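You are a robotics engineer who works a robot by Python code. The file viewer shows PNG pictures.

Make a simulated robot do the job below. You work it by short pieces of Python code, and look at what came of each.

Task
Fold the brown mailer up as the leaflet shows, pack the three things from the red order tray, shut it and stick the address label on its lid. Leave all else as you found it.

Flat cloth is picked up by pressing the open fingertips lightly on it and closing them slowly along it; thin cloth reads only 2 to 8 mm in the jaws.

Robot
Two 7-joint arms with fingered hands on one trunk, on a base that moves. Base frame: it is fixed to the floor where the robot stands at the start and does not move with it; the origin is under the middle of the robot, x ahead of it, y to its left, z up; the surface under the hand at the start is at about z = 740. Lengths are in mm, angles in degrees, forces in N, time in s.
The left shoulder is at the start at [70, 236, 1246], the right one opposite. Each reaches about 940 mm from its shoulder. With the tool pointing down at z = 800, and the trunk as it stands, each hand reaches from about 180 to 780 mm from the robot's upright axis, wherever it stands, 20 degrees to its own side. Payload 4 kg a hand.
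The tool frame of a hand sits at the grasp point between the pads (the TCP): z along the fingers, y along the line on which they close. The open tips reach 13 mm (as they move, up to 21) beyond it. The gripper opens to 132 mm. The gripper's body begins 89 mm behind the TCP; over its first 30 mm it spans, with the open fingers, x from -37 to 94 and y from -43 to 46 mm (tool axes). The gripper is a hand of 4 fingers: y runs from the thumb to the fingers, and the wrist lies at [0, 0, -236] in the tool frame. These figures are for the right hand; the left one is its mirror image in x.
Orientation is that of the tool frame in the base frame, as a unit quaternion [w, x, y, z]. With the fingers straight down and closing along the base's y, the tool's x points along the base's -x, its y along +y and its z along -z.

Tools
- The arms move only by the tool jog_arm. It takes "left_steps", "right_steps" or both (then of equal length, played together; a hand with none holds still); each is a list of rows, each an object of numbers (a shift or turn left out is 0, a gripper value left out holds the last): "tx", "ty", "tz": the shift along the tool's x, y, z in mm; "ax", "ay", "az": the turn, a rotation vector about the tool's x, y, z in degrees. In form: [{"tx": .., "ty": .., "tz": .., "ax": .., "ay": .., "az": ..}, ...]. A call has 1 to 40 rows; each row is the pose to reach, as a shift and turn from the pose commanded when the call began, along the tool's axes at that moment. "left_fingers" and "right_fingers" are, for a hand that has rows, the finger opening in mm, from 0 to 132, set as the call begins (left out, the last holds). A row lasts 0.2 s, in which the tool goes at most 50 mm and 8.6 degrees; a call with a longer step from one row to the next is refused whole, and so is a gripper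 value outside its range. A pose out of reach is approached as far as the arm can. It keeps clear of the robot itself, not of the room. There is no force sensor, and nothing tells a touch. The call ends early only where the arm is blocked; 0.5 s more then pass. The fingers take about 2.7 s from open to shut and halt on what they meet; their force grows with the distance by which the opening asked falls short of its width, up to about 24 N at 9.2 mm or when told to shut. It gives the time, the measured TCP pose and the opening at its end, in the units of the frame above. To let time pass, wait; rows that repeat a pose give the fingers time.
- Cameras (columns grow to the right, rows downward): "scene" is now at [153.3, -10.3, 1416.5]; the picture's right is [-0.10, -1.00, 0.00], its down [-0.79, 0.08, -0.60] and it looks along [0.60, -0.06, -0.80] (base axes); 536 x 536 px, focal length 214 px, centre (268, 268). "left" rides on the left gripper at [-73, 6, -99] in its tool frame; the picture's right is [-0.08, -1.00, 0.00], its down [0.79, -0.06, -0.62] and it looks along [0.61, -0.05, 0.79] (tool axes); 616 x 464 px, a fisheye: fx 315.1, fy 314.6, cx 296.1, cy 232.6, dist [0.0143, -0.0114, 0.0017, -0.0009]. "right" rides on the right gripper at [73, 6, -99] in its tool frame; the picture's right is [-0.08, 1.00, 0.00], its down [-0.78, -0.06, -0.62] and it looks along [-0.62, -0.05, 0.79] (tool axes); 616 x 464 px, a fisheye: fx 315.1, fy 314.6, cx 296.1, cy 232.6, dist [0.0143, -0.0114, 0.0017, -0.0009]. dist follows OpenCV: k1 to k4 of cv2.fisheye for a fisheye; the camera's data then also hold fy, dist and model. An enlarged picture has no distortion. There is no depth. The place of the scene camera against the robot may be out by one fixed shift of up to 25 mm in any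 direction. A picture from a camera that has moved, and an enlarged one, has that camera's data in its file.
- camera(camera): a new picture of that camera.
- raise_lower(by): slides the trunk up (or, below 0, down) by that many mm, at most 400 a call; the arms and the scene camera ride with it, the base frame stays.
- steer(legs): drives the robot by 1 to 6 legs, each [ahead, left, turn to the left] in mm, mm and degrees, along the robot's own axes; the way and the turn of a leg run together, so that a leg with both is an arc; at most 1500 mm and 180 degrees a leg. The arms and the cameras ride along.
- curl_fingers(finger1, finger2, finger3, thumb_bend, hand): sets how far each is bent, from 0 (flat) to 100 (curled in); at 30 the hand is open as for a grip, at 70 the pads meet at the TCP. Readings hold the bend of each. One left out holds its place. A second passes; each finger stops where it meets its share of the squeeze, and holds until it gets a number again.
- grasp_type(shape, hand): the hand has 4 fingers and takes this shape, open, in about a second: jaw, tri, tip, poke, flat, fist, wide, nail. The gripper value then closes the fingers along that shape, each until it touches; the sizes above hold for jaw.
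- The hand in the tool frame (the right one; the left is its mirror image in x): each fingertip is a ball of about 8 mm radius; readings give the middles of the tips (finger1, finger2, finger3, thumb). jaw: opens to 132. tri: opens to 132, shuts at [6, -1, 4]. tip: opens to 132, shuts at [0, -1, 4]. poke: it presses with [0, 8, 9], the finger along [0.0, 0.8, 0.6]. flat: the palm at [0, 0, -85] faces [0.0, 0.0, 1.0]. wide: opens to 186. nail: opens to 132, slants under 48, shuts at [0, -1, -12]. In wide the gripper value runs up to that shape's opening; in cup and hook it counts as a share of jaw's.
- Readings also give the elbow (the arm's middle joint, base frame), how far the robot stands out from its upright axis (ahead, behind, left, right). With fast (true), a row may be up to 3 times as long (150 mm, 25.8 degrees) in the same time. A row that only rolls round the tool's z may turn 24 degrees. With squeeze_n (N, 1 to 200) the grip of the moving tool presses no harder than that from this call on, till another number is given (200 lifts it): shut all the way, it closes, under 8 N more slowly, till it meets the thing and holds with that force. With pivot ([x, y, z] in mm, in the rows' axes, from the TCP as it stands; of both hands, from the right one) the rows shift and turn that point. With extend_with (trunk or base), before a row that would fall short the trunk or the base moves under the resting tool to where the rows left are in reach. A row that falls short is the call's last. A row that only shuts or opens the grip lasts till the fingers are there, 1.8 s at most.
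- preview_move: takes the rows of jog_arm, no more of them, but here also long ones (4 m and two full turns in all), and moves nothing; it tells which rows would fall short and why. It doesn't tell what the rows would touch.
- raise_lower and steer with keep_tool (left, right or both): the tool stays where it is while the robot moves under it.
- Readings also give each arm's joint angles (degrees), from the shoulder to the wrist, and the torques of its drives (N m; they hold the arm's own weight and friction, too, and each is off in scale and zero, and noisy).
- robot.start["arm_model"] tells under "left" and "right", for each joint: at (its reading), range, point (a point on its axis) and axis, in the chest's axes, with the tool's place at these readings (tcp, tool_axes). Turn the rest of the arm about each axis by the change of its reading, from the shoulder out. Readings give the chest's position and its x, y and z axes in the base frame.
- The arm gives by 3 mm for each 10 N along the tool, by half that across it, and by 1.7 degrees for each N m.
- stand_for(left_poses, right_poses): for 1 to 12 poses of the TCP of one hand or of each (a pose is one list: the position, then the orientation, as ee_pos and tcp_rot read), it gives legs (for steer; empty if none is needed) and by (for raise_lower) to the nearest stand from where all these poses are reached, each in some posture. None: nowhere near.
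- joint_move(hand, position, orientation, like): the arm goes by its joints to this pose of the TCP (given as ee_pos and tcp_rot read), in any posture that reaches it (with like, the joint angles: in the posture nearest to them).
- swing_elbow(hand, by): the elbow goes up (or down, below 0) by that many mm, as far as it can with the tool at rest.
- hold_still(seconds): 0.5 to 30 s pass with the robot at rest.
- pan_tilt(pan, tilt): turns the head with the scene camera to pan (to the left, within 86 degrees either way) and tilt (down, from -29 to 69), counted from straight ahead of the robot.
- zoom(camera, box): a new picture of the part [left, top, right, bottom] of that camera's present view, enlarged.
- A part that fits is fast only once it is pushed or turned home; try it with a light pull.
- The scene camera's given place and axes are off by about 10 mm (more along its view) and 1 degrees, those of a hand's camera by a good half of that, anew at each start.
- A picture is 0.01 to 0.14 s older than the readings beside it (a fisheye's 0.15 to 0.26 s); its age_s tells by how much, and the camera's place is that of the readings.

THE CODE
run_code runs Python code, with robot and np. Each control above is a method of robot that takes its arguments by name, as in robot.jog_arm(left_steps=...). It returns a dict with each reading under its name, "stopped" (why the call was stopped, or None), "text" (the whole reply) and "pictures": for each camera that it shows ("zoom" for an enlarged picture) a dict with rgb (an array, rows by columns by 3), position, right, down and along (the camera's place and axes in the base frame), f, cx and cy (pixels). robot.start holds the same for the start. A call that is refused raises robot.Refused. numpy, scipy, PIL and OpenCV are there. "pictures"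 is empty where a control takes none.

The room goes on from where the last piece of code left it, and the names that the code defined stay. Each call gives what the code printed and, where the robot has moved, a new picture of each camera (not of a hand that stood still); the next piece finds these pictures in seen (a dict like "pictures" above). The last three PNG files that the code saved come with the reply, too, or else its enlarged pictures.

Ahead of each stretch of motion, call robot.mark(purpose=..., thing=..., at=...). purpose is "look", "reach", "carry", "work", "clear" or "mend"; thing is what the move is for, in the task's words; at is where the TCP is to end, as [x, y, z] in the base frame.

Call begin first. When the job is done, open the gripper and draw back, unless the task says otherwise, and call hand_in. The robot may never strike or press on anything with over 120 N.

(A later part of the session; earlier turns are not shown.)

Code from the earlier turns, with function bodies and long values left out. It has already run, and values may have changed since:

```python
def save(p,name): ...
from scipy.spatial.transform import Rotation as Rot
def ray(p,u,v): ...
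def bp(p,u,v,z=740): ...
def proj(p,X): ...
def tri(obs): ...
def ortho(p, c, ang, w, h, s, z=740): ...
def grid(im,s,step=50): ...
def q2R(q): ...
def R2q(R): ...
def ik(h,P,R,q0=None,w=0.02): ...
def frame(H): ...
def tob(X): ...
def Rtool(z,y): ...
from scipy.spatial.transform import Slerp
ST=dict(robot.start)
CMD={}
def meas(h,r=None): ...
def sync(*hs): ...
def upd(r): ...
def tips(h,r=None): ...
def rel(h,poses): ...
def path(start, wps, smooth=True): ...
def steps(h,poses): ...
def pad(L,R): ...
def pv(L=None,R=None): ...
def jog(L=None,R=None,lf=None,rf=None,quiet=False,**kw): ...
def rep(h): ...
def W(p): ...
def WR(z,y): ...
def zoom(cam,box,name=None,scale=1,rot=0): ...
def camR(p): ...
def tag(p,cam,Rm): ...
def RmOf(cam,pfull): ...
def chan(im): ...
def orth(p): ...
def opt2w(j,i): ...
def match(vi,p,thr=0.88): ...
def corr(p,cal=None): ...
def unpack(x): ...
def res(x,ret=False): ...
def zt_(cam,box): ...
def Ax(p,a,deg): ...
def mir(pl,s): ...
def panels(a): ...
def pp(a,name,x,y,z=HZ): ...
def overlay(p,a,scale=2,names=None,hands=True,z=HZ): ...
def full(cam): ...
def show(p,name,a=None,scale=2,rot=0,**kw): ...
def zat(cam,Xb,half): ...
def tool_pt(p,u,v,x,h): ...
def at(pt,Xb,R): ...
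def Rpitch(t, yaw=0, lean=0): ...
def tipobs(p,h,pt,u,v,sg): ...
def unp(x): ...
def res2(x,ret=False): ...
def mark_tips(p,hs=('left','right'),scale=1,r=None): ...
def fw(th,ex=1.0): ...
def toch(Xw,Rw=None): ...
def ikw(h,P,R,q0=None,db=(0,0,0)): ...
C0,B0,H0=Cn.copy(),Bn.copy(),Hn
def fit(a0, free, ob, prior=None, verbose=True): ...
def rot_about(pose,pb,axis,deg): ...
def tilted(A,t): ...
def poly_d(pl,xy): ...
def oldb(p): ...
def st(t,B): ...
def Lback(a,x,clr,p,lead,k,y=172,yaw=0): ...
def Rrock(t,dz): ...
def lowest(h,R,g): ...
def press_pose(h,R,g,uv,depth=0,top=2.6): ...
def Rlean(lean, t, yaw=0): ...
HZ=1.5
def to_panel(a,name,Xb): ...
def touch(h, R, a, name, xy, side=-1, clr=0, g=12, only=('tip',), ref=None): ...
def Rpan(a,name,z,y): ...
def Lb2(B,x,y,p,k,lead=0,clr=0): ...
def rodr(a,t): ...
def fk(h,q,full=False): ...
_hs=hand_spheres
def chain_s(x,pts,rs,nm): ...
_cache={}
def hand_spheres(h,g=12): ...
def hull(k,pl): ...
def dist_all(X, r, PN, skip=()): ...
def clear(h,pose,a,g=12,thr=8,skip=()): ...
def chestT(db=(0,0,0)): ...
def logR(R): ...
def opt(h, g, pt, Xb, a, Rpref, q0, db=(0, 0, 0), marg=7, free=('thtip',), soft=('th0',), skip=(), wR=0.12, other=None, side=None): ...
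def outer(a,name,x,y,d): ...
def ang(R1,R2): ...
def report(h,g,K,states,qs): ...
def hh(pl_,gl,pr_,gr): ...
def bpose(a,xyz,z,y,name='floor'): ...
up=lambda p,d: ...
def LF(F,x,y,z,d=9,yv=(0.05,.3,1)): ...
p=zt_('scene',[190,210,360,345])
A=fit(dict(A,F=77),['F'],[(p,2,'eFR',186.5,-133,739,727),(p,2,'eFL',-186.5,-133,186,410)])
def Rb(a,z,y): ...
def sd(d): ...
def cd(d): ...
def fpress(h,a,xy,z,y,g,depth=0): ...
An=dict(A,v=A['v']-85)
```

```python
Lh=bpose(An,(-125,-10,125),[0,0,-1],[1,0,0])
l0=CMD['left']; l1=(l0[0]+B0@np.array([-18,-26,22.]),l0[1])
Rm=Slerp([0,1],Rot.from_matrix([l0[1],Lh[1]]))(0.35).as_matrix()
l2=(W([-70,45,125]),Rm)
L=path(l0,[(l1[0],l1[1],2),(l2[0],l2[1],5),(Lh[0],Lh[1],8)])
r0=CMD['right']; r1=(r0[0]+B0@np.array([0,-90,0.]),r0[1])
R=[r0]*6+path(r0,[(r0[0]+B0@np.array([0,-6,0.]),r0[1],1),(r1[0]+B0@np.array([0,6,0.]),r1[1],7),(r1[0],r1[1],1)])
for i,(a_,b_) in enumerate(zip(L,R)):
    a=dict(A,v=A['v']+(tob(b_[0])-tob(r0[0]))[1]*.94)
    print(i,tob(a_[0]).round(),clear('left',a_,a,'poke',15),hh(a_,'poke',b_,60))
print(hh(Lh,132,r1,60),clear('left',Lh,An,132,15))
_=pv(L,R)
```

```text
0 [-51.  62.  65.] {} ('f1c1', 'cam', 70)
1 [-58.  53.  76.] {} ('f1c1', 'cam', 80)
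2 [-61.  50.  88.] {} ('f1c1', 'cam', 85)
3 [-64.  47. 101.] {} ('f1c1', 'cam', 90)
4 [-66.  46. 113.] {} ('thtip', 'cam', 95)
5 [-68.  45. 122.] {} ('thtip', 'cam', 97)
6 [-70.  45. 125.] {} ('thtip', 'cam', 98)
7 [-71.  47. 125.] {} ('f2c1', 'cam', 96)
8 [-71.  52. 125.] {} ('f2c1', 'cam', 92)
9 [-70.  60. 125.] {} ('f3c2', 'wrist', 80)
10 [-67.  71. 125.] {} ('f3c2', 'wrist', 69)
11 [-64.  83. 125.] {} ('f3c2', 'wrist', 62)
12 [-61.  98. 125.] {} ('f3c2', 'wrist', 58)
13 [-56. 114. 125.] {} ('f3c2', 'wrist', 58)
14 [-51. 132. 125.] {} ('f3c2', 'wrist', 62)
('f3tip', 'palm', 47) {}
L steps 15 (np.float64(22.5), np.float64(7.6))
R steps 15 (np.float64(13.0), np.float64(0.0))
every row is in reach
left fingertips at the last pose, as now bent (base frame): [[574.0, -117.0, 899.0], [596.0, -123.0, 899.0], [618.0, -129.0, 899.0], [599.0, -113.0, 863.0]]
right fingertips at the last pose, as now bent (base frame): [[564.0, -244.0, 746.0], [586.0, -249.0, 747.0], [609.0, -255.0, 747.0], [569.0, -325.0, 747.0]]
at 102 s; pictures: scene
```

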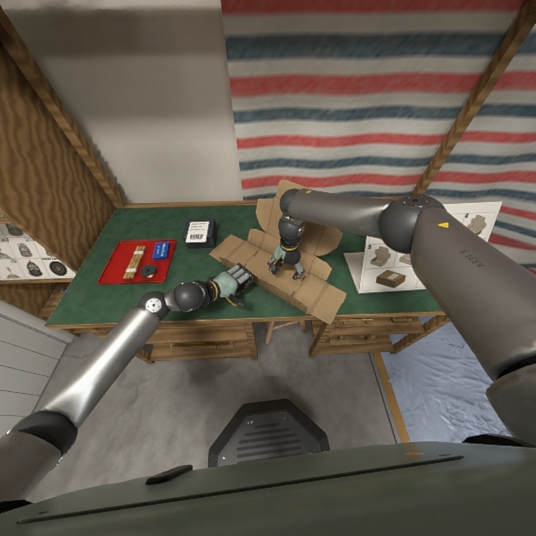

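```python
robot.mark(purpose='carry',thing='mailer blank, to overhang the bench edge',at=r1[0].round().tolist())
jog(L,R)
upd(robot.grasp_type(shape='jaw',hand='left'))
p=zt_('scene',[190,225,360,360]); show(p,'a.png',An,2)
```

```text
left tcp [-50.1 132.5 124.3] err [ 0.9  0.8 -1. ] rot err [-0.2  0.1  0.1] open 0.3 q [87, 2, -99, 52, -81, 3, 10] 
    tips [[-53.8, 107.8, 157.1], [-40.8, 126.3, 157.8], [-27.9, 144.2, 157.2], [-49.6, 132.1, 121.3]] bend [80.0, 80.0, 81.0, 35.0]
right tcp [103.6  54.1  15.8] err [-0.1  4.4  6.5] rot err [0.7 0.4 0.2] open 59.8 q [77, 23, -102, 83, -71, -10, 97] 
    tips [[60.2, 55.3, 10.9], [71.8, 75.1, 11.1], [84.6, 94.5, 11.2], [135.7, 31.6, 10.8]] bend [52.0, 52.0, 52.0, 52.0]
at 107 s; pictures: scene, right, left, a.png
```

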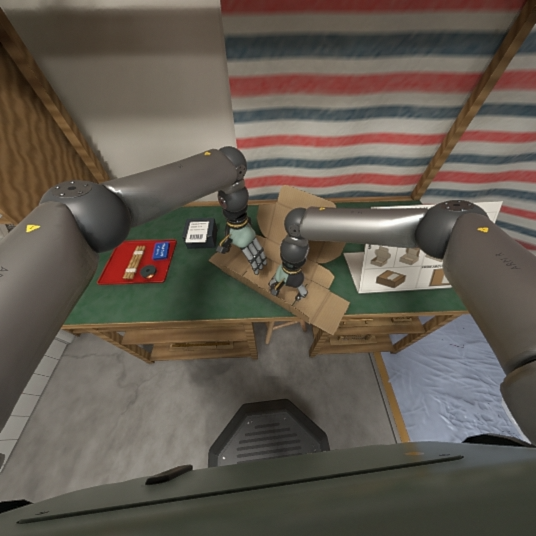

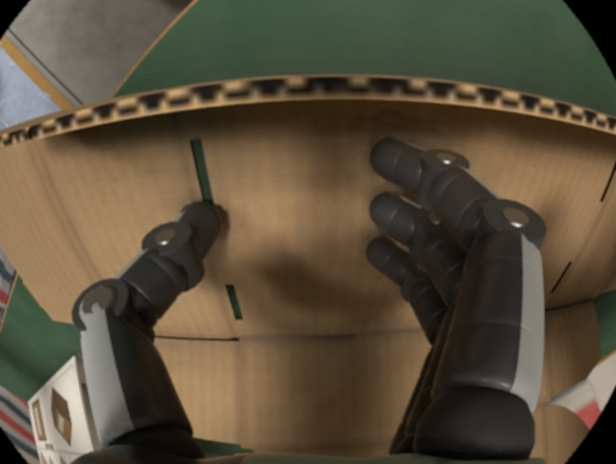

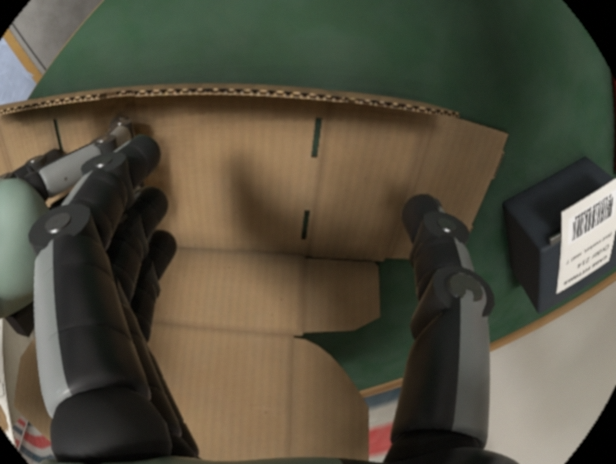

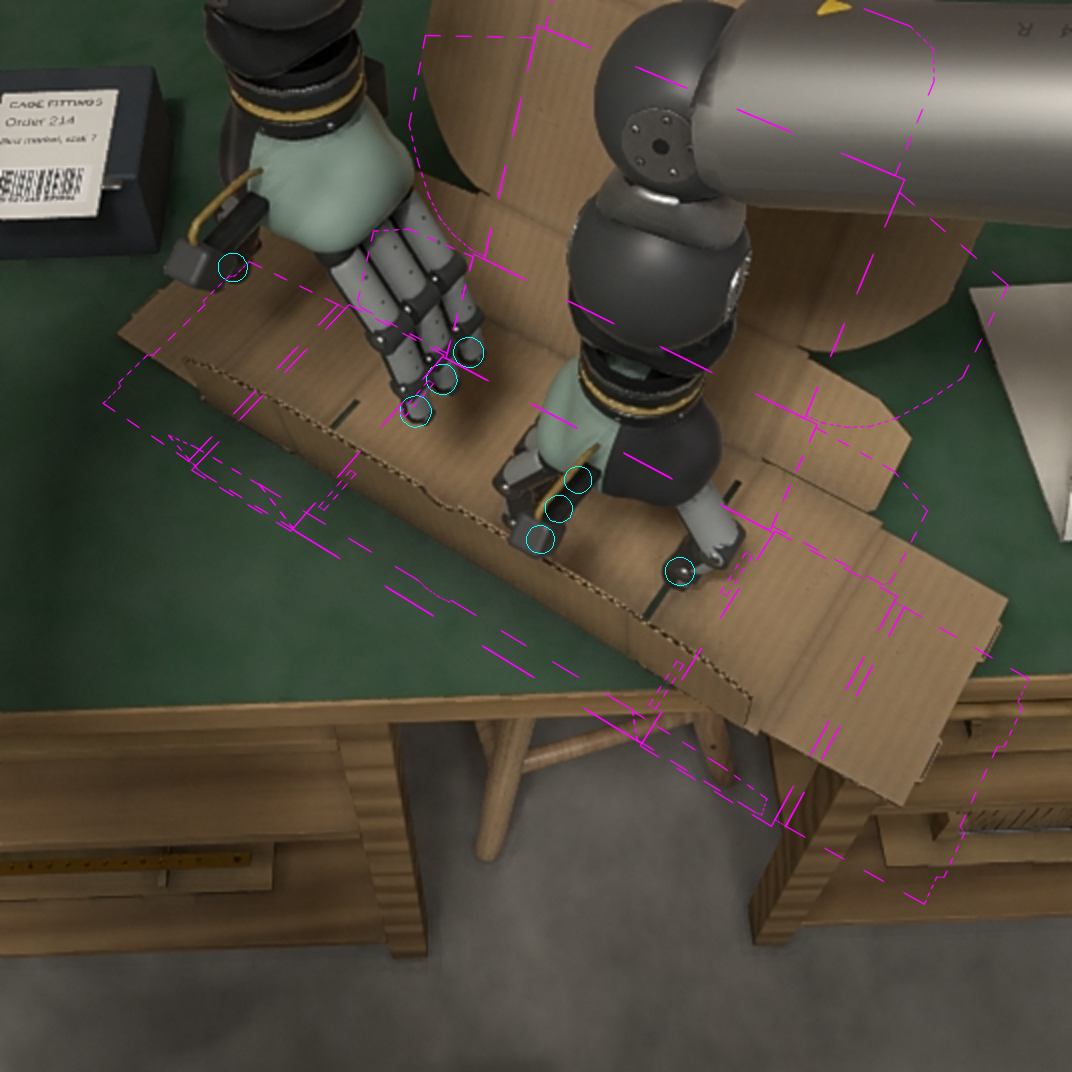

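```python
A=fit(dict(A,v=115),['u','v','yaw','F','B'],[(p,2,'IL',-272,-70.5,118,333),(p,2,'IR',272,70.5,1008,599),(p,2,'IR',272,-70.5,903,805),(p,2,'eFR',186.5,-133,751,698),(p,2,'eFL',-186.5,-133,183,360),(p,2,'eBR',186.5,134,911,437),(p,2,'SR',117,77.5,764,459),(p,2,'wR',172.5,215,948,301)])
show(p,'a.png',A,2)
pl_=full('left'); show(pl_,'b.png',A,2)
for xy in ((-65,0),):
    k=fpress('left',A,xy,[0,0,-1],[1,0,0],56); r=ikw('left',*k); print(tob(k[0]).round(),np.round(r[0]).astype(int),r[1:],clear('left',k,A,56,12,skip=('floor',)))
print(clear('right',meas('right'),A,60,15))
```

```text
{'u': 58.4, 'v': 117.2, 'yaw': -36.6, 'F': 77.3, 'B': 60.6} res [1.6, 0.6, 0.8, 0.2, 0.3, 1.2, 0.8, 0.5]
[  6. 156.  16.] [  78  -22 -147   21  -52   42   23] (np.float64(1.1), np.float64(0.6), array([ -91., -124.,  416.]), array([  5., 153., 253.])) {'SL': ('thtip', 8), 'table': ('f1tip', 3)}
{'floor': ('thtip', -1), 'SR': ('thtip', 0), 'table': ('thtip', 3)}
at 107 s; pictures: a.png, b.png
```

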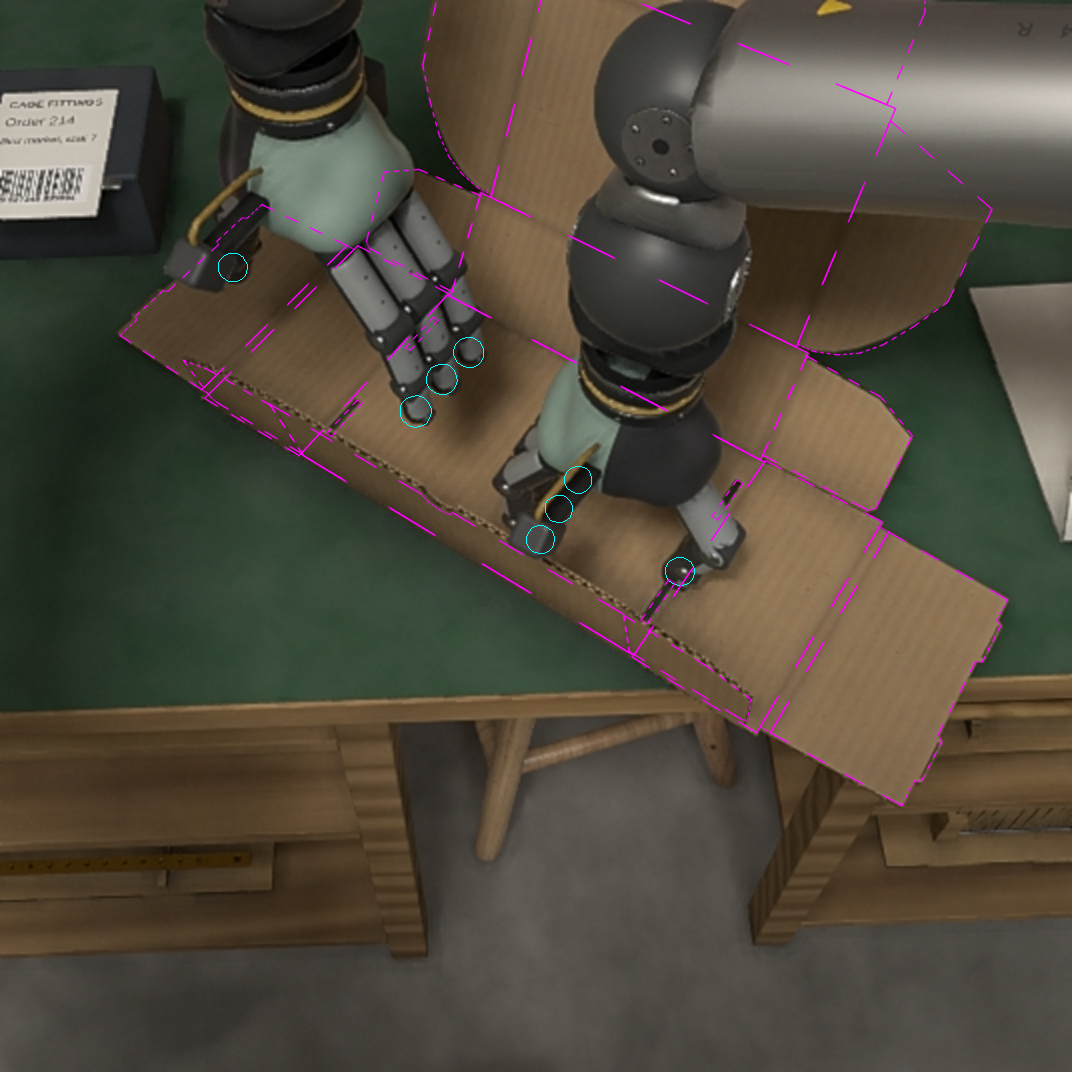

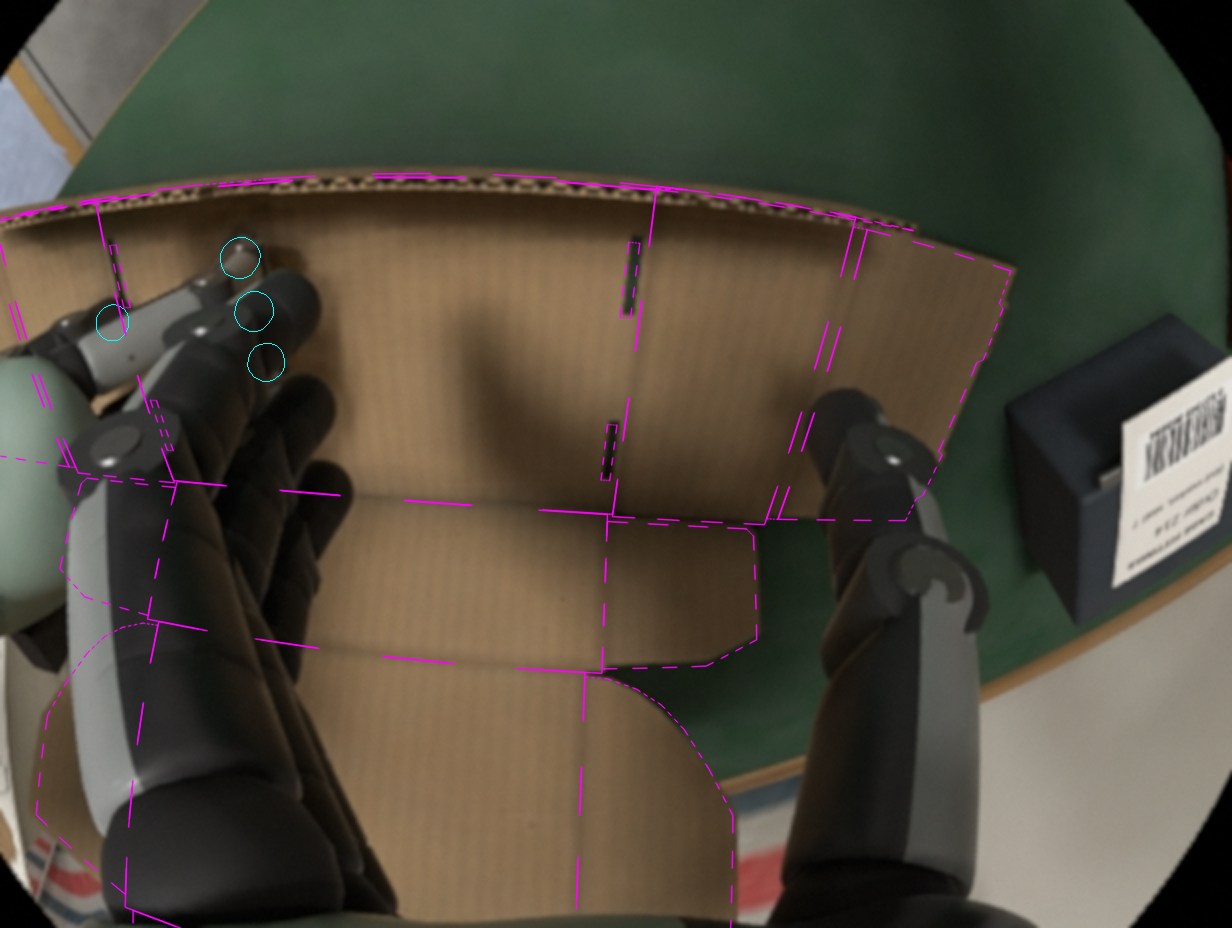

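```python
def Vp(a,x,y=5,w=38,pit=30,s=1): return bpose(a,(s*x,y,w),[-s*cd(pit),0,-sd(pit)],[0,1,0])
def push_angle(h,pose,g,a,panel,key,lo=0,hi=170,step=1.):
    S,nm=hand_spheres(h,g); X=tob(pose[0]+S[:,:3]@pose[1].T); last=None
    for e in np.arange(lo,hi,step):
        aa=dict(a); aa[key]=e; PN=panels(aa); T,pl=PN[panel]
        l=(X-T[:3,3])@T[:3,:3]; E=hull(panel,pl); dp=np.maximum(0,l[:,:2]@E[:,:2].T+E[:,2]).max(1)
        d=np.hypot(dp,np.maximum(0,abs(l[:,2]-HZ)-HZ))-S[:,3]; i=d.argmin()
        if d[i]>=0: return e,last
        last=(nm[i],l[i,:2].round().tolist())
    return hi,last
for Fw,Bw in ((77,61),(85,75)):
  a=dict(A,F=Fw,B=Bw); ef=eb=0; print(Fw,Bw)
  for x,g in [(165,220),(165,190),(165,160),(164,132),(161,115),(157,100),(150,85),(142,70),(133,60),(123,56),(110,56),(97,56),(86,56),(78,56)]:
    k=Vp(A,x); ef,cf=push_angle('right',k,g,a,'eFR','eFR',ef); eb,cb=push_angle('right',k,g,a,'eBR','eBR',eb)
    print(x,g,ef,cf,eb,cb,clear('right',k,dict(a,eFR=ef,eBR=eb),g,5,skip=('eFR','eBR')))
```

```text
77 61
165 220 15.0 ('th1', [196.0, -128.0]) 33.0 ('f11', [185.0, 141.0]) {}
165 190 15.0 None 33.0 None {}
165 160 19.0 ('th1', [188.0, -124.0]) 37.0 ('f11', [186.0, 138.0]) {}
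164 132 29.0 ('thtip', [161.0, -108.0]) 49.0 ('f1tip', [155.0, 125.0]) {'SR': ('f3tip', 5)}
161 115 39.0 ('thtip', [161.0, -107.0]) 58.0 ('f1tip', [157.0, 120.0]) {'SR': ('f3tip', 5)}
157 100 49.0 ('thtip', [162.0, -105.0]) 67.0 ('f1tip', [160.0, 117.0]) {'SR': ('f3tip', 5)}
150 85 61.0 ('thtip', [162.0, -103.0]) 78.0 ('f1tip', [162.0, 113.0]) {'SR': ('f3tip', 5)}
142 70 73.0 ('thtip', [163.0, -102.0]) 88.0 ('f1tip', [166.0, 110.0]) {'SR': ('f3tip', 5)}
133 60 85.0 ('thtip', [164.0, -100.0]) 98.0 ('f1tip', [169.0, 107.0]) {'SR': ('f3tip', 5)}
123 56 96.0 ('thtip', [164.0, -100.0]) 107.0 ('f1tip', [171.0, 106.0]) {'SR': ('f3tip', 5)}
110 56 111.0 ('thtip', [164.0, -100.0]) 119.0 ('f1tip', [174.0, 106.0]) {'floor': ('f3tip', 5), 'SR': ('f3tip', 5)}
97 56 124.0 ('thtip', [168.0, -100.0]) 129.0 ('f1tip', [180.0, 106.0]) {'floor': ('f3tip', 5)}
86 56 133.0 ('thtip', [173.0, -100.0]) 136.0 ('f1tip', [186.0, 106.0]) {'floor': ('f3tip', 5)}
78 56 138.0 ('thtip', [178.0, -100.0]) 140.0 ('f2tip', [176.0, 89.0]) {'floor': ('f3tip', 5)}
85 75
165 220 11.0 ('th1', [195.0, -130.0]) 18.0 ('f11', [180.0, 146.0]) {}
165 190 11.0 None 18.0 None {}
165 160 15.0 ('th1', [195.0, -129.0]) 24.0 ('f11', [180.0, 144.0]) {}
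164 132 23.0 ('thtip', [160.0, -110.0]) 34.0 ('f1tip', [149.0, 129.0]) {'SR': ('f3tip', 5)}
161 115 35.0 ('thtip', [160.0, -109.0]) 48.0 ('f1tip', [150.0, 127.0]) {'SR': ('f3tip', 5)}
157 100 45.0 ('thtip', [159.0, -109.0]) 60.0 ('f1tip', [151.0, 125.0]) {'SR': ('f3tip', 5)}
150 85 59.0 ('thtip', [159.0, -108.0]) 74.0 ('f1tip', [153.0, 123.0]) {'SR': ('f3tip', 5)}
142 70 72.0 ('thtip', [160.0, -107.0]) 87.0 ('f1tip', [156.0, 121.0]) {'SR': ('f3tip', 5)}
133 60 84.0 ('thtip', [160.0, -107.0]) 99.0 ('f1tip', [160.0, 120.0]) {'SR': ('f3tip', 5)}
123 56 97.0 ('thtip', [160.0, -107.0]) 111.0 ('f1tip', [162.0, 119.0]) {'SR': ('f3tip', 5)}
110 56 113.0 ('thtip', [160.0, -107.0]) 124.0 ('f1tip', [166.0, 119.0]) {'floor': ('f3tip', 5), 'SR': ('f3tip', 5)}
97 56 126.0 ('thtip', [164.0, -107.0]) 135.0 ('f1tip', [172.0, 119.0]) {'floor': ('f3tip', 5)}
86 56 136.0 ('thtip', [170.0, -107.0]) 142.0 ('f1tip', [179.0, 119.0]) {'floor': ('f3tip', 5)}
78 56 141.0 ('thtip', [175.0, -107.0]) 146.0 ('f1tip', [185.0, 119.0]) {'floor': ('f3tip', 5)}
at 107 s; pictures: none, as the robot has not moved
```

```python
hd=np.radians(ST['robot x, y, heading'][2]); dr=70*np.array([np.cos(hd),np.sin(hd),0])
pre=Vp(A,235,5,52); pre0=(pre[0]-dr,pre[1])
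r0=CMD['right']; sl=Slerp([0,1],Rot.from_matrix([r0[1],pre0[1]]))
w1=(r0[0]+B0@np.array([3,4,45.]),r0[1]); w2=(r0[0]+B0@np.array([25,-5,105.]),sl(.12).as_matrix()); w3=(W(pp(A,'floor',215,-35,125)),sl(.6).as_matrix())
R=path(r0,[(*w1,2),(*w2,3),(*w3,7),(*pre0,6)])
for i,b_ in enumerate(R):
    g=min(132,60+10*i); print(i,g,tob(b_[0]).round(),clear('right',b_,A,g,15),hh(CMD['left'],132,b_,g))
_=pv(None,R)
```

```text
0 60 [105.  53.  32.] {} ('f3tip', 'f22', 42)
1 70 [107.  54.  54.] {} ('f3tip', 'f22', 38)
2 80 [111.  52.  79.] {} ('f2tip', 'f11', 38)
3 90 [119.  49. 102.] {} ('f3tip', 'f11', 41)
4 100 [129.  45. 114.] {} ('f3tip', 'f1tip', 46)
5 110 [139.  38. 117.] {} ('f3tip', 'f1tip', 52)
6 120 [151.  28. 120.] {} ('f3tip', 'f1tip', 65)
7 130 [163.  15. 122.] {} ('f3tip', 'f1tip', 82)
8 132 [176.   1. 123.] {} ('f3tip', 'f1tip', 104)
9 132 [189. -14. 124.] {} ('f3tip', 'f1tip', 127)
10 132 [200. -28. 125.] {} ('f3tip', 'f1tip', 149)
11 132 [210. -39. 125.] {} ('f3tip', 'f1tip', 170)
12 132 [219. -49. 122.] {} ('f3tip', 'f1tip', 188)
13 132 [227. -58. 115.] {} ('f3tip', 'f1tip', 206)
14 132 [235. -66. 103.] {} ('f3tip', 'f1tip', 224)
15 132 [242. -74.  88.] {} ('f3tip', 'f1tip', 243)
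16 132 [249. -82.  71.] {} ('f3tip', 'f1tip', 262)
17 132 [255. -89.  52.] {} ('f3tip', 'f1tip', 281)
R steps 18 (np.float64(25.1), np.float64(7.3))
every row is in reach
right fingertips at the last pose, as now bent (base frame): [[543.0, -473.0, 810.0], [541.0, -484.0, 790.0], [538.0, -495.0, 770.0], [465.0, -464.0, 790.0]]
at 107 s; pictures: scene
```

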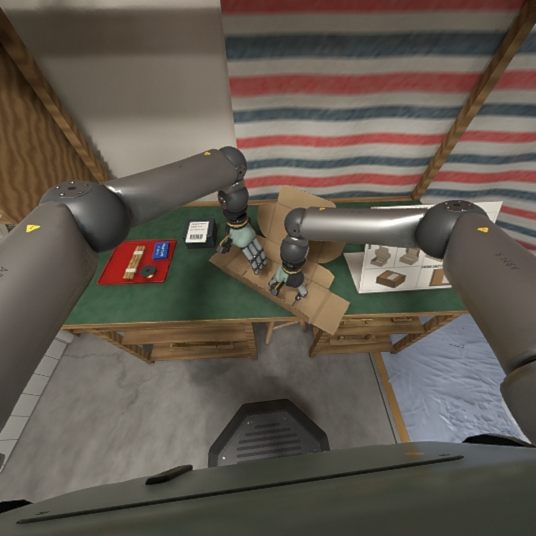

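```python
def drive(legs,**kw):
    b0=np.array(ST['robot x, y, heading'],float); r=upd(robot.steer(legs=legs,**kw)); b1=np.array(ST['robot x, y, heading'],float)
    Rz=Rot.from_euler('z',b1[2]-b0[2],degrees=True).as_matrix()
    for h in ('left','right'):
        P,R_=CMD[h]; CMD[h]=(Rz@(P-[b0[0],b0[1],0])+[b1[0],b1[1],0],Rz@R_)
    print(b0,b1,r['stopped']); return r
robot.mark(purpose='reach',thing='right-hand ears of the mailer',at=pre[0].round().tolist())
jog(None,R,rf=132)
drive([[70,0,0]])
upd(robot.curl_fingers(finger1=8,finger2=8,finger3=8,thumb_bend=8,hand='right'))
rep('left');rep('right'); print(ST['right_fingertips'])
p=zt_('scene',[190,235,380,380]); show(p,'a.png',A,2)
pr_=full('right'); show(pr_,'b.png',A,2)
```

```text
right tcp [258.3 -88.5  53.3] err [3.4 0.2 1. ] rot err [0.5 0.3 0.3] open 132.2 q [44, 85, -110, 118, 20, 11, 137] 
    tips [[289.2, -19.7, 70.8], [298.1, -25.6, 50.2], [307.8, -33.8, 30.8], [210.8, -147.1, 51.2]] bend [30.0, 30.0, 30.0, 29.0]
[  41.2 -401.9   25. ] [ 105.8 -376.3   24.9] None
left tcp [-51.8 202.5 125.8] err [-1.2  1.2  0.5] rot err [-0.   0.2  0.1] open 132.3 q [87, 2, -99, 52, -81, 3, 10] 
    tips [[-5.6, 140.6, 120.1], [8.4, 159.4, 121.4], [21.3, 177.7, 119.8], [-113.5, 247.0, 122.2]] bend [30.0, 30.0, 30.0, 30.0]
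right tcp [253.4 -17.4  51.8] err [-1.5  2.3 -0.5] rot err [0.6 0.2 0.3] open 176.5 q [44, 85, -110, 118, 20, 11, 137] 
    tips [[309.2, 63.8, 77.3], [315.5, 56.6, 55.7], [324.0, 50.0, 35.7], [204.0, -93.8, 54.2]] bend [5.0, 8.0, 9.0, 8.0]
[[23.3, 98.6, -9.4], [-0.1, 96.4, -6.9], [-22.8, 96.0, -6.4], [-0.2, -90.8, -6.3]]
at 114 s; pictures: scene, right, left, a.png, b.png
```

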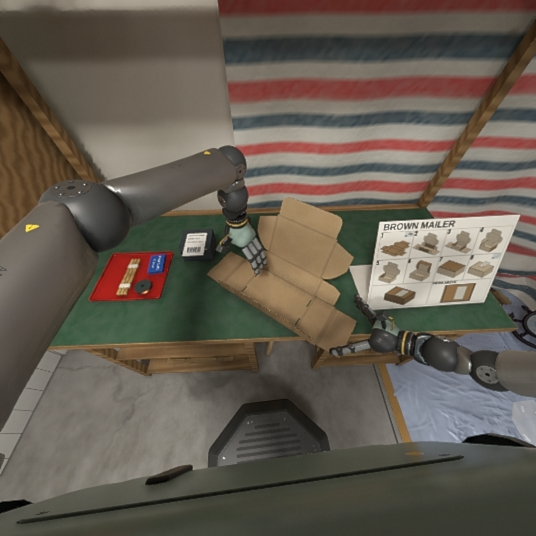

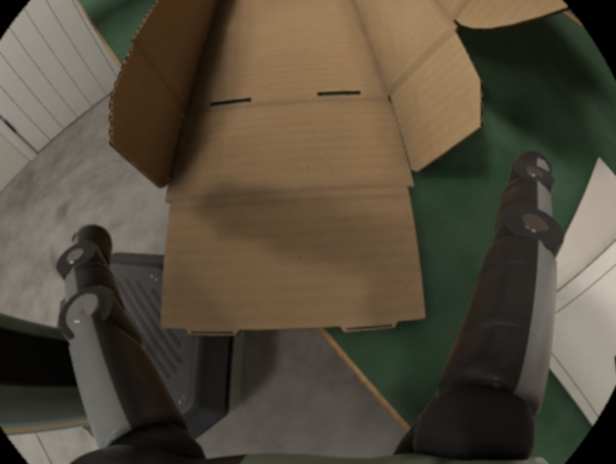

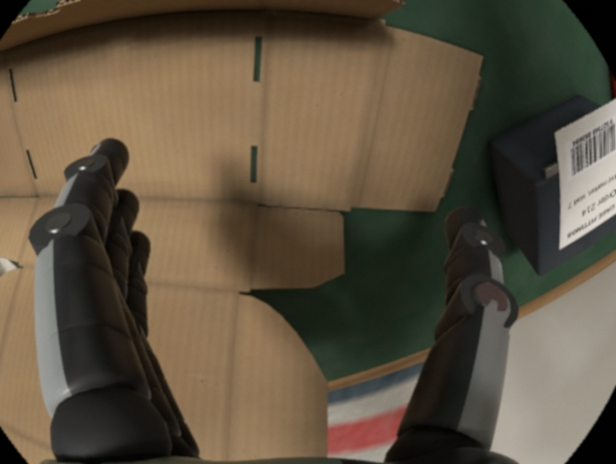

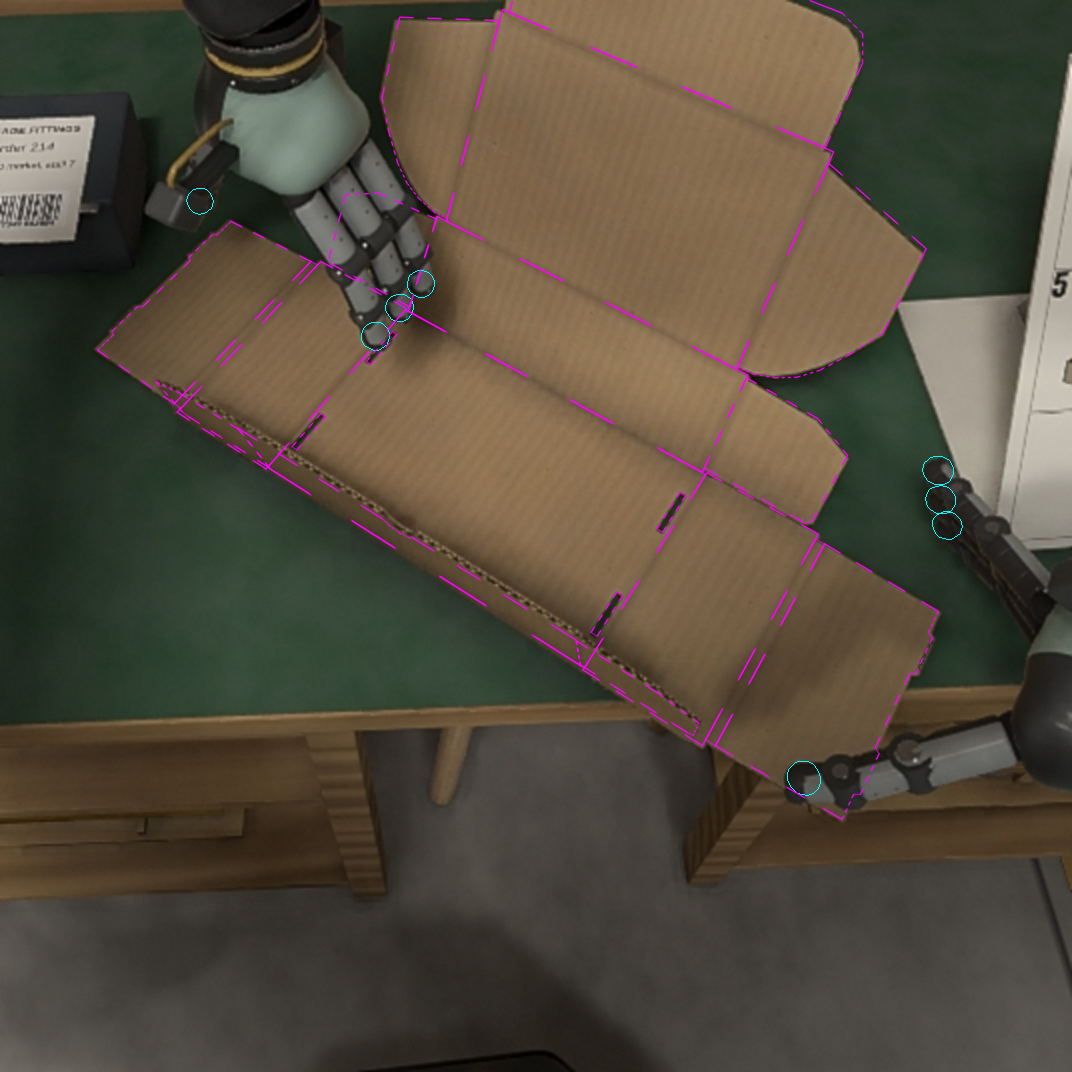

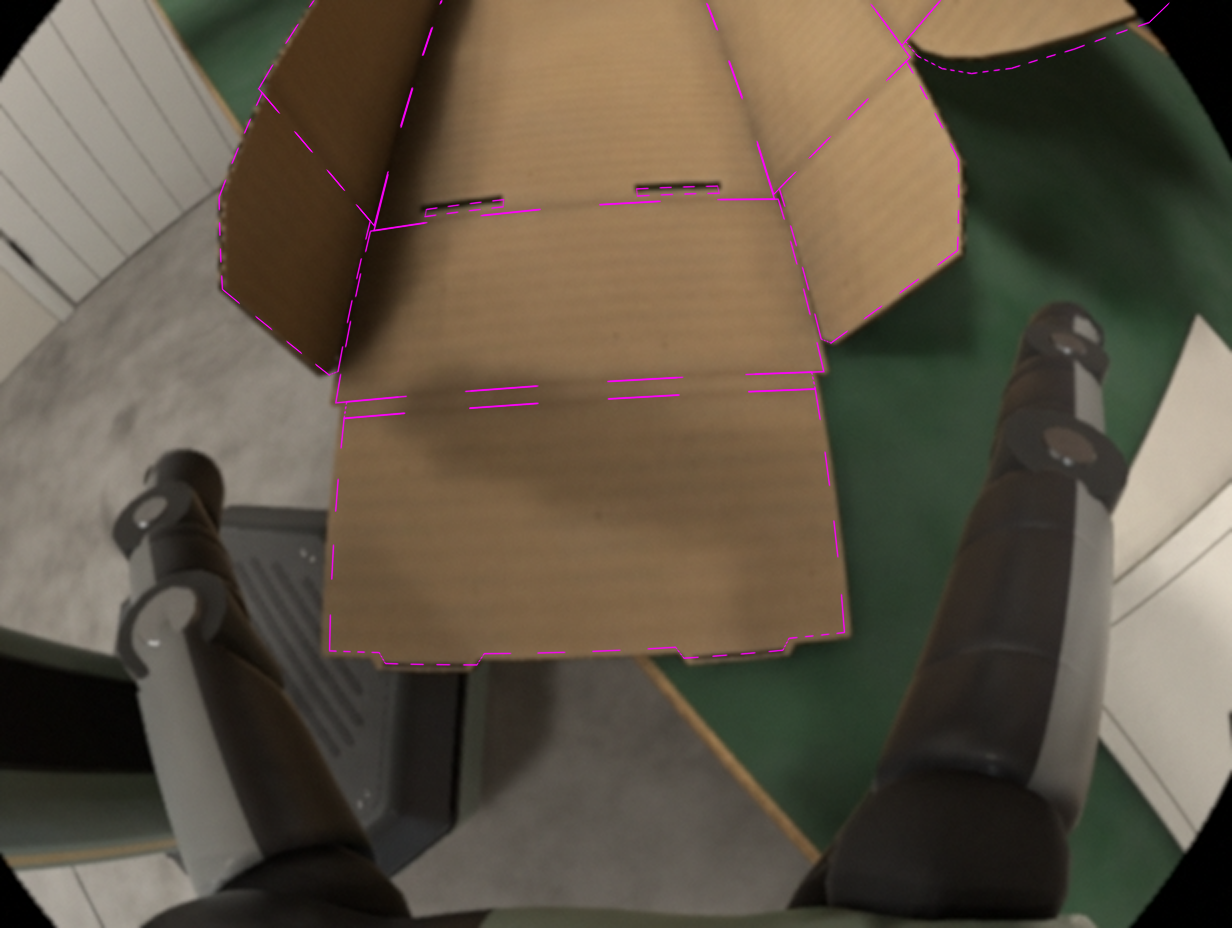

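```python
def mk_open(name,fy,fz,ty,tz):
    a,nm=_hs('right',12); keep=[i for i,n in enumerate(nm) if n[0] not in 'ft']; S=[tuple(a[i])+(nm[i],) for i in keep]
    def pts(b,t,bul):
        b=np.array(b,float); t=np.array(t,float); d=t-b; n=np.array([d[1],-d[0]])/np.linalg.norm(d)*np.sign(b[0])
        return [t,b+d*.76+n*bul*.6,b+d*.43+n*bul,b]
    for x,n in ((23,'f1'),(0,'f2'),(-23,'f3')): S+=chain_s(x,pts((36,-90),(fy,fz),1),[8,9.5,10.5,11],n)
    S+=chain_s(0,pts((-34,-88),(ty,tz),7),[9,10.5,12,13],'th')
    for h in ('right','left'):
        a=np.array([s[:4] for s in S],float)
        if h=='left': a[:,0]*=-1
        _cache[h,name]=(a,[s[4] for s in S])
mk_open('o8',97,-7.5,-91,-6.3)
def Vq(a,x,y,w,psi=0,pit=30,s=1):
    z=np.array([-s*cd(pit)*cd(psi),-cd(pit)*sd(psi),-sd(pit)]); return bpose(a,(s*x,y,w),z,[-s*sd(psi),cd(psi),0])
KV=[(215,24,42,10),(182,27,36,14),(182,-11,36,14),(160,-12,36,0)]
ef=eb=0
R=path(CMD['right'],[(*Vq(A,*k),n) for k,n in zip(KV,(2,2,3,3))])
for k in R:
    ef,cf=push_angle('right',k,'o8',A,'eFR','eFR',ef); eb,cb=push_angle('right',k,'o8',A,'eBR','eBR',eb)
    print(to_panel(A,'floor',tob(k[0])).round(),ef,cf,eb,cb,clear('right',k,dict(A,eFR=ef,eBR=eb),'o8',6))
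Lp=fpress('left',A,(-62,0),[0,0,-1],[1,0,0],56,depth=6.5)
L=path(CMD['left'],[(*up(Lp,75),5),(*up(Lp,14),4),(*Lp,2)])
for i,k in enumerate(L):
    g=max(56,132-10*i); print(i,g,to_panel(A,'floor',tob(k[0])).round(),clear('left',k,A,g,10,skip=('floor','SL')))
_=pv(L,R)
```

```text
[228.  18.  46.] 0.0 None 0.0 None {}
[215.  24.  42.] 0.0 None 0.0 None {}
[197.  27.  38.] 0.0 None 0.0 None {'eBR': ('f1tip', 3)}
[182.  27.  36.] 0.0 None 8.0 ('f10', [169.0, 151.0]) {'eBR': ('f10', 0)}
[180.  17.  36.] 0.0 None 21.0 ('f10', [167.0, 146.0]) {'eBR': ('f10', 0)}
[183.  -1.  36.] 0.0 None 35.0 ('f11', [180.0, 139.0]) {'eBR': ('f11', 1)}
[182. -11.  36.] 0.0 None 43.0 ('f1tip', [159.0, 130.0]) {'eBR': ('f1tip', 0)}
[177. -12.  36.] 0.0 None 43.0 None {'eBR': ('f1tip', 2)}
[169. -13.  36.] 0.0 None 43.0 None {'eFR': ('th0', 1), 'eBR': ('f11', 2)}
[160. -12.  36.] 9.0 ('th1', [190.0, -130.0]) 43.0 None {'eFR': ('th1', 1), 'eBR': ('f11', 1)}
0 132 [-115.    2.  120.] {}
1 122 [-94.   1. 113.] {}
2 112 [-77.   1. 104.] {}
3 102 [-66.   0.  95.] {}
4 92 [-62.   0.  84.] {}
5 82 [-62.   0.  70.] {}
6 72 [-62.   0.  53.] {}
7 62 [-62.   0.  36.] {}
8 56 [-62.   0.  23.] {}
9 56 [-62.   0.  15.] {'table': ('f1tip', 2)}
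10 56 [-62.   0.   9.] {'table': ('f1tip', -4)}
L steps 11 (np.float64(23.5), np.float64(0.1))
R steps 11 (np.float64(19.1), np.float64(5.0))
every row is in reach
left fingertips at the last pose, as now bent (base frame): [[599.0, -220.0, 745.0], [622.0, -227.0, 745.0], [644.0, -233.0, 744.0], [662.0, -82.0, 747.0]]
right fingertips at the last pose, as now bent (base frame): [[666.0, -390.0, 803.0], [660.0, -399.0, 782.0], [657.0, -410.0, 762.0], [480.0, -349.0, 780.0]]
at 114 s; pictures: scene
```

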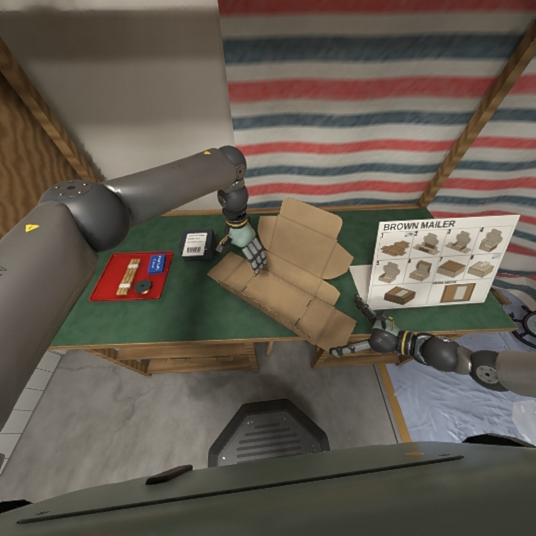

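```python
KV=[(218,30,42,10),(183,35,35,14)]
R=path(CMD['right'],[(*Vq(A,*k),n) for k,n in zip(KV,(6,5))])
print([clear('right',k,A,'o8',6) for k in R])
robot.mark(purpose='reach',thing='floor and right-hand ears of the mailer',at=R[-1][0].round().tolist())
jog(L,R,lf=56); print(ST['right_fingertips'])
pr_=full('right'); show(pr_,'b.png',A,2)
```

```text
[{}, {}, {}, {}, {}, {}, {}, {}, {}, {}, {'eBR': ('f10', 3)}]
left tcp [  6.  155.9  15.9] err [-2.6  1.7  6.4] rot err [-0.1 -0.1  0.1] open 56.1 q [82, -5, -115, 54, -65, 7, 22] 
    tips [[21.3, 116.2, 11.0], [35.3, 134.7, 11.0], [48.9, 152.5, 10.3], [-24.2, 178.2, 12.5]] bend [53.0, 53.0, 53.0, 53.0]
right tcp [224.4  36.5  35.1] err [-1.7  0.4 -0.2] rot err [0.6 0.3 0.4] open 174.5 q [51, 75, -105, 104, 4, 22, 137] 
    tips [[256.9, 127.2, 59.4], [266.4, 123.5, 39.2], [276.3, 119.2, 19.2], [195.3, -49.7, 37.3]] bend [8.0, 8.0, 8.0, 8.0]
[[22.5, 96.4, -8.0], [-0.1, 96.4, -6.9], [-22.8, 96.0, -6.4], [-0.2, -90.8, -6.3]]
at 117 s; pictures: scene, right, left, b.png
```

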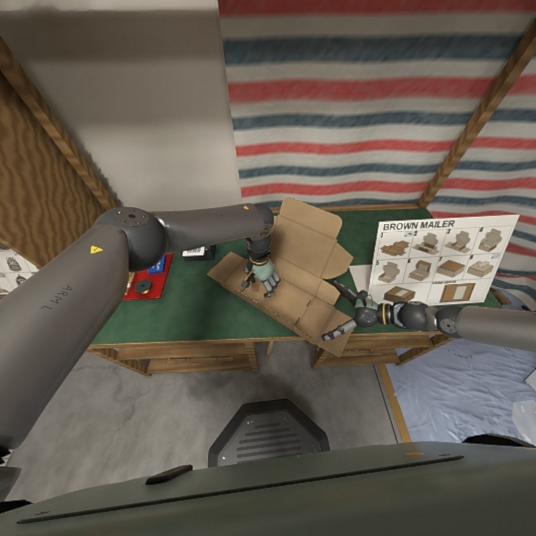

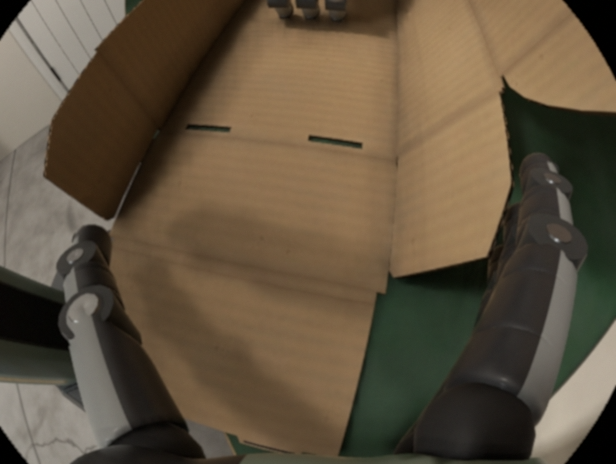

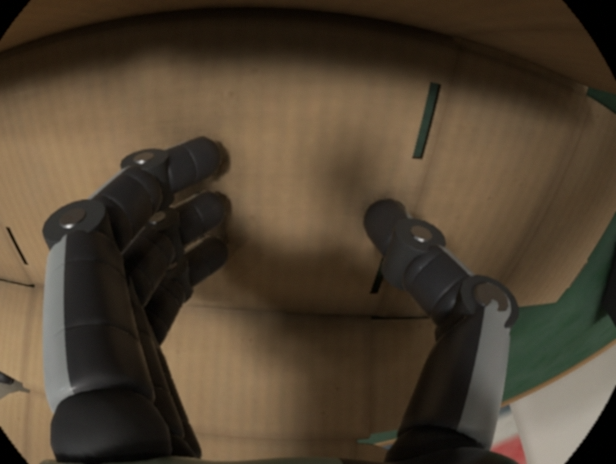

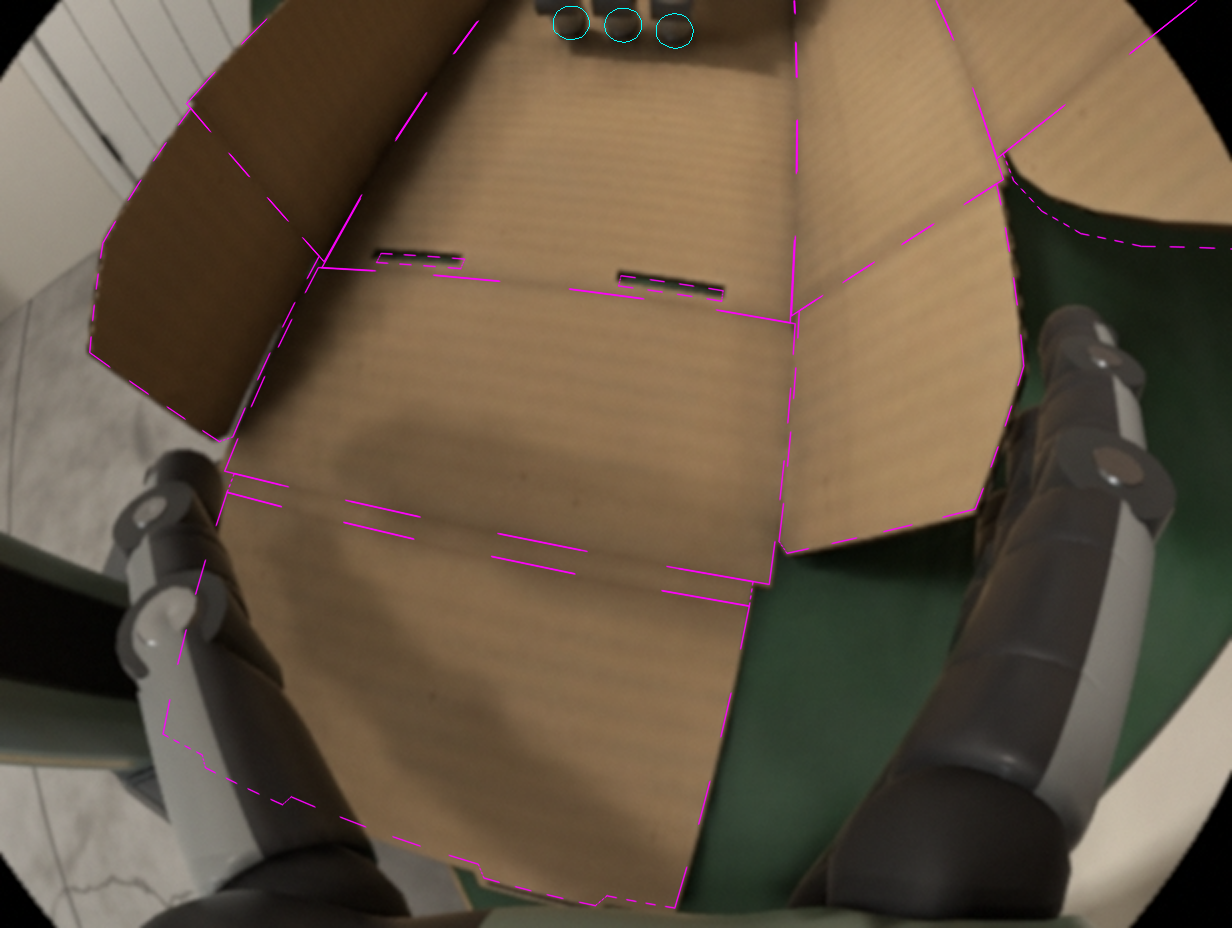

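```python
KV=[(181,-12,36,14),(163,-14,36,0)]
R=path(CMD['right'],[(*Vq(A,*k),n) for k,n in zip(KV,(4,3))])
robot.mark(purpose='work',thing='right-hand ears of the mailer',at=Vp(A,84)[0].round().tolist())
jog(None,R); rep('left')
pr_=full('right'); show(pr_,'b.png',dict(A,eBR=40),2)
p=zt_('scene',[215,220,385,365]); show(p,'a.png',dict(A,eBR=40),2)
```

```text
right tcp [179.8   8.6  36.6] err [-1.1 -0.2  0.3] rot err [0.5 0.3 0.5] open 176.3 q [42, 74, -105, 117, 19, 0, 138] 
    tips [[234.2, 88.8, 61.3], [243.2, 82.9, 41.2], [250.0, 76.3, 20.3], [130.8, -68.0, 39.2]] bend [6.0, 7.0, 8.0, 8.0]
left tcp [  6.  156.   16.1] err [-2.7  1.8  6.6] rot err [-0.2 -0.1  0.1] open 55.7 q [82, -5, -115, 54, -66, 8, 22] 
    tips [[21.2, 116.4, 11.3], [35.2, 134.8, 11.3], [48.9, 152.6, 10.5], [-23.9, 177.9, 12.7]] bend [53.0, 53.0, 53.0, 53.0]
at 119 s; pictures: scene, right, b.png, a.png
```

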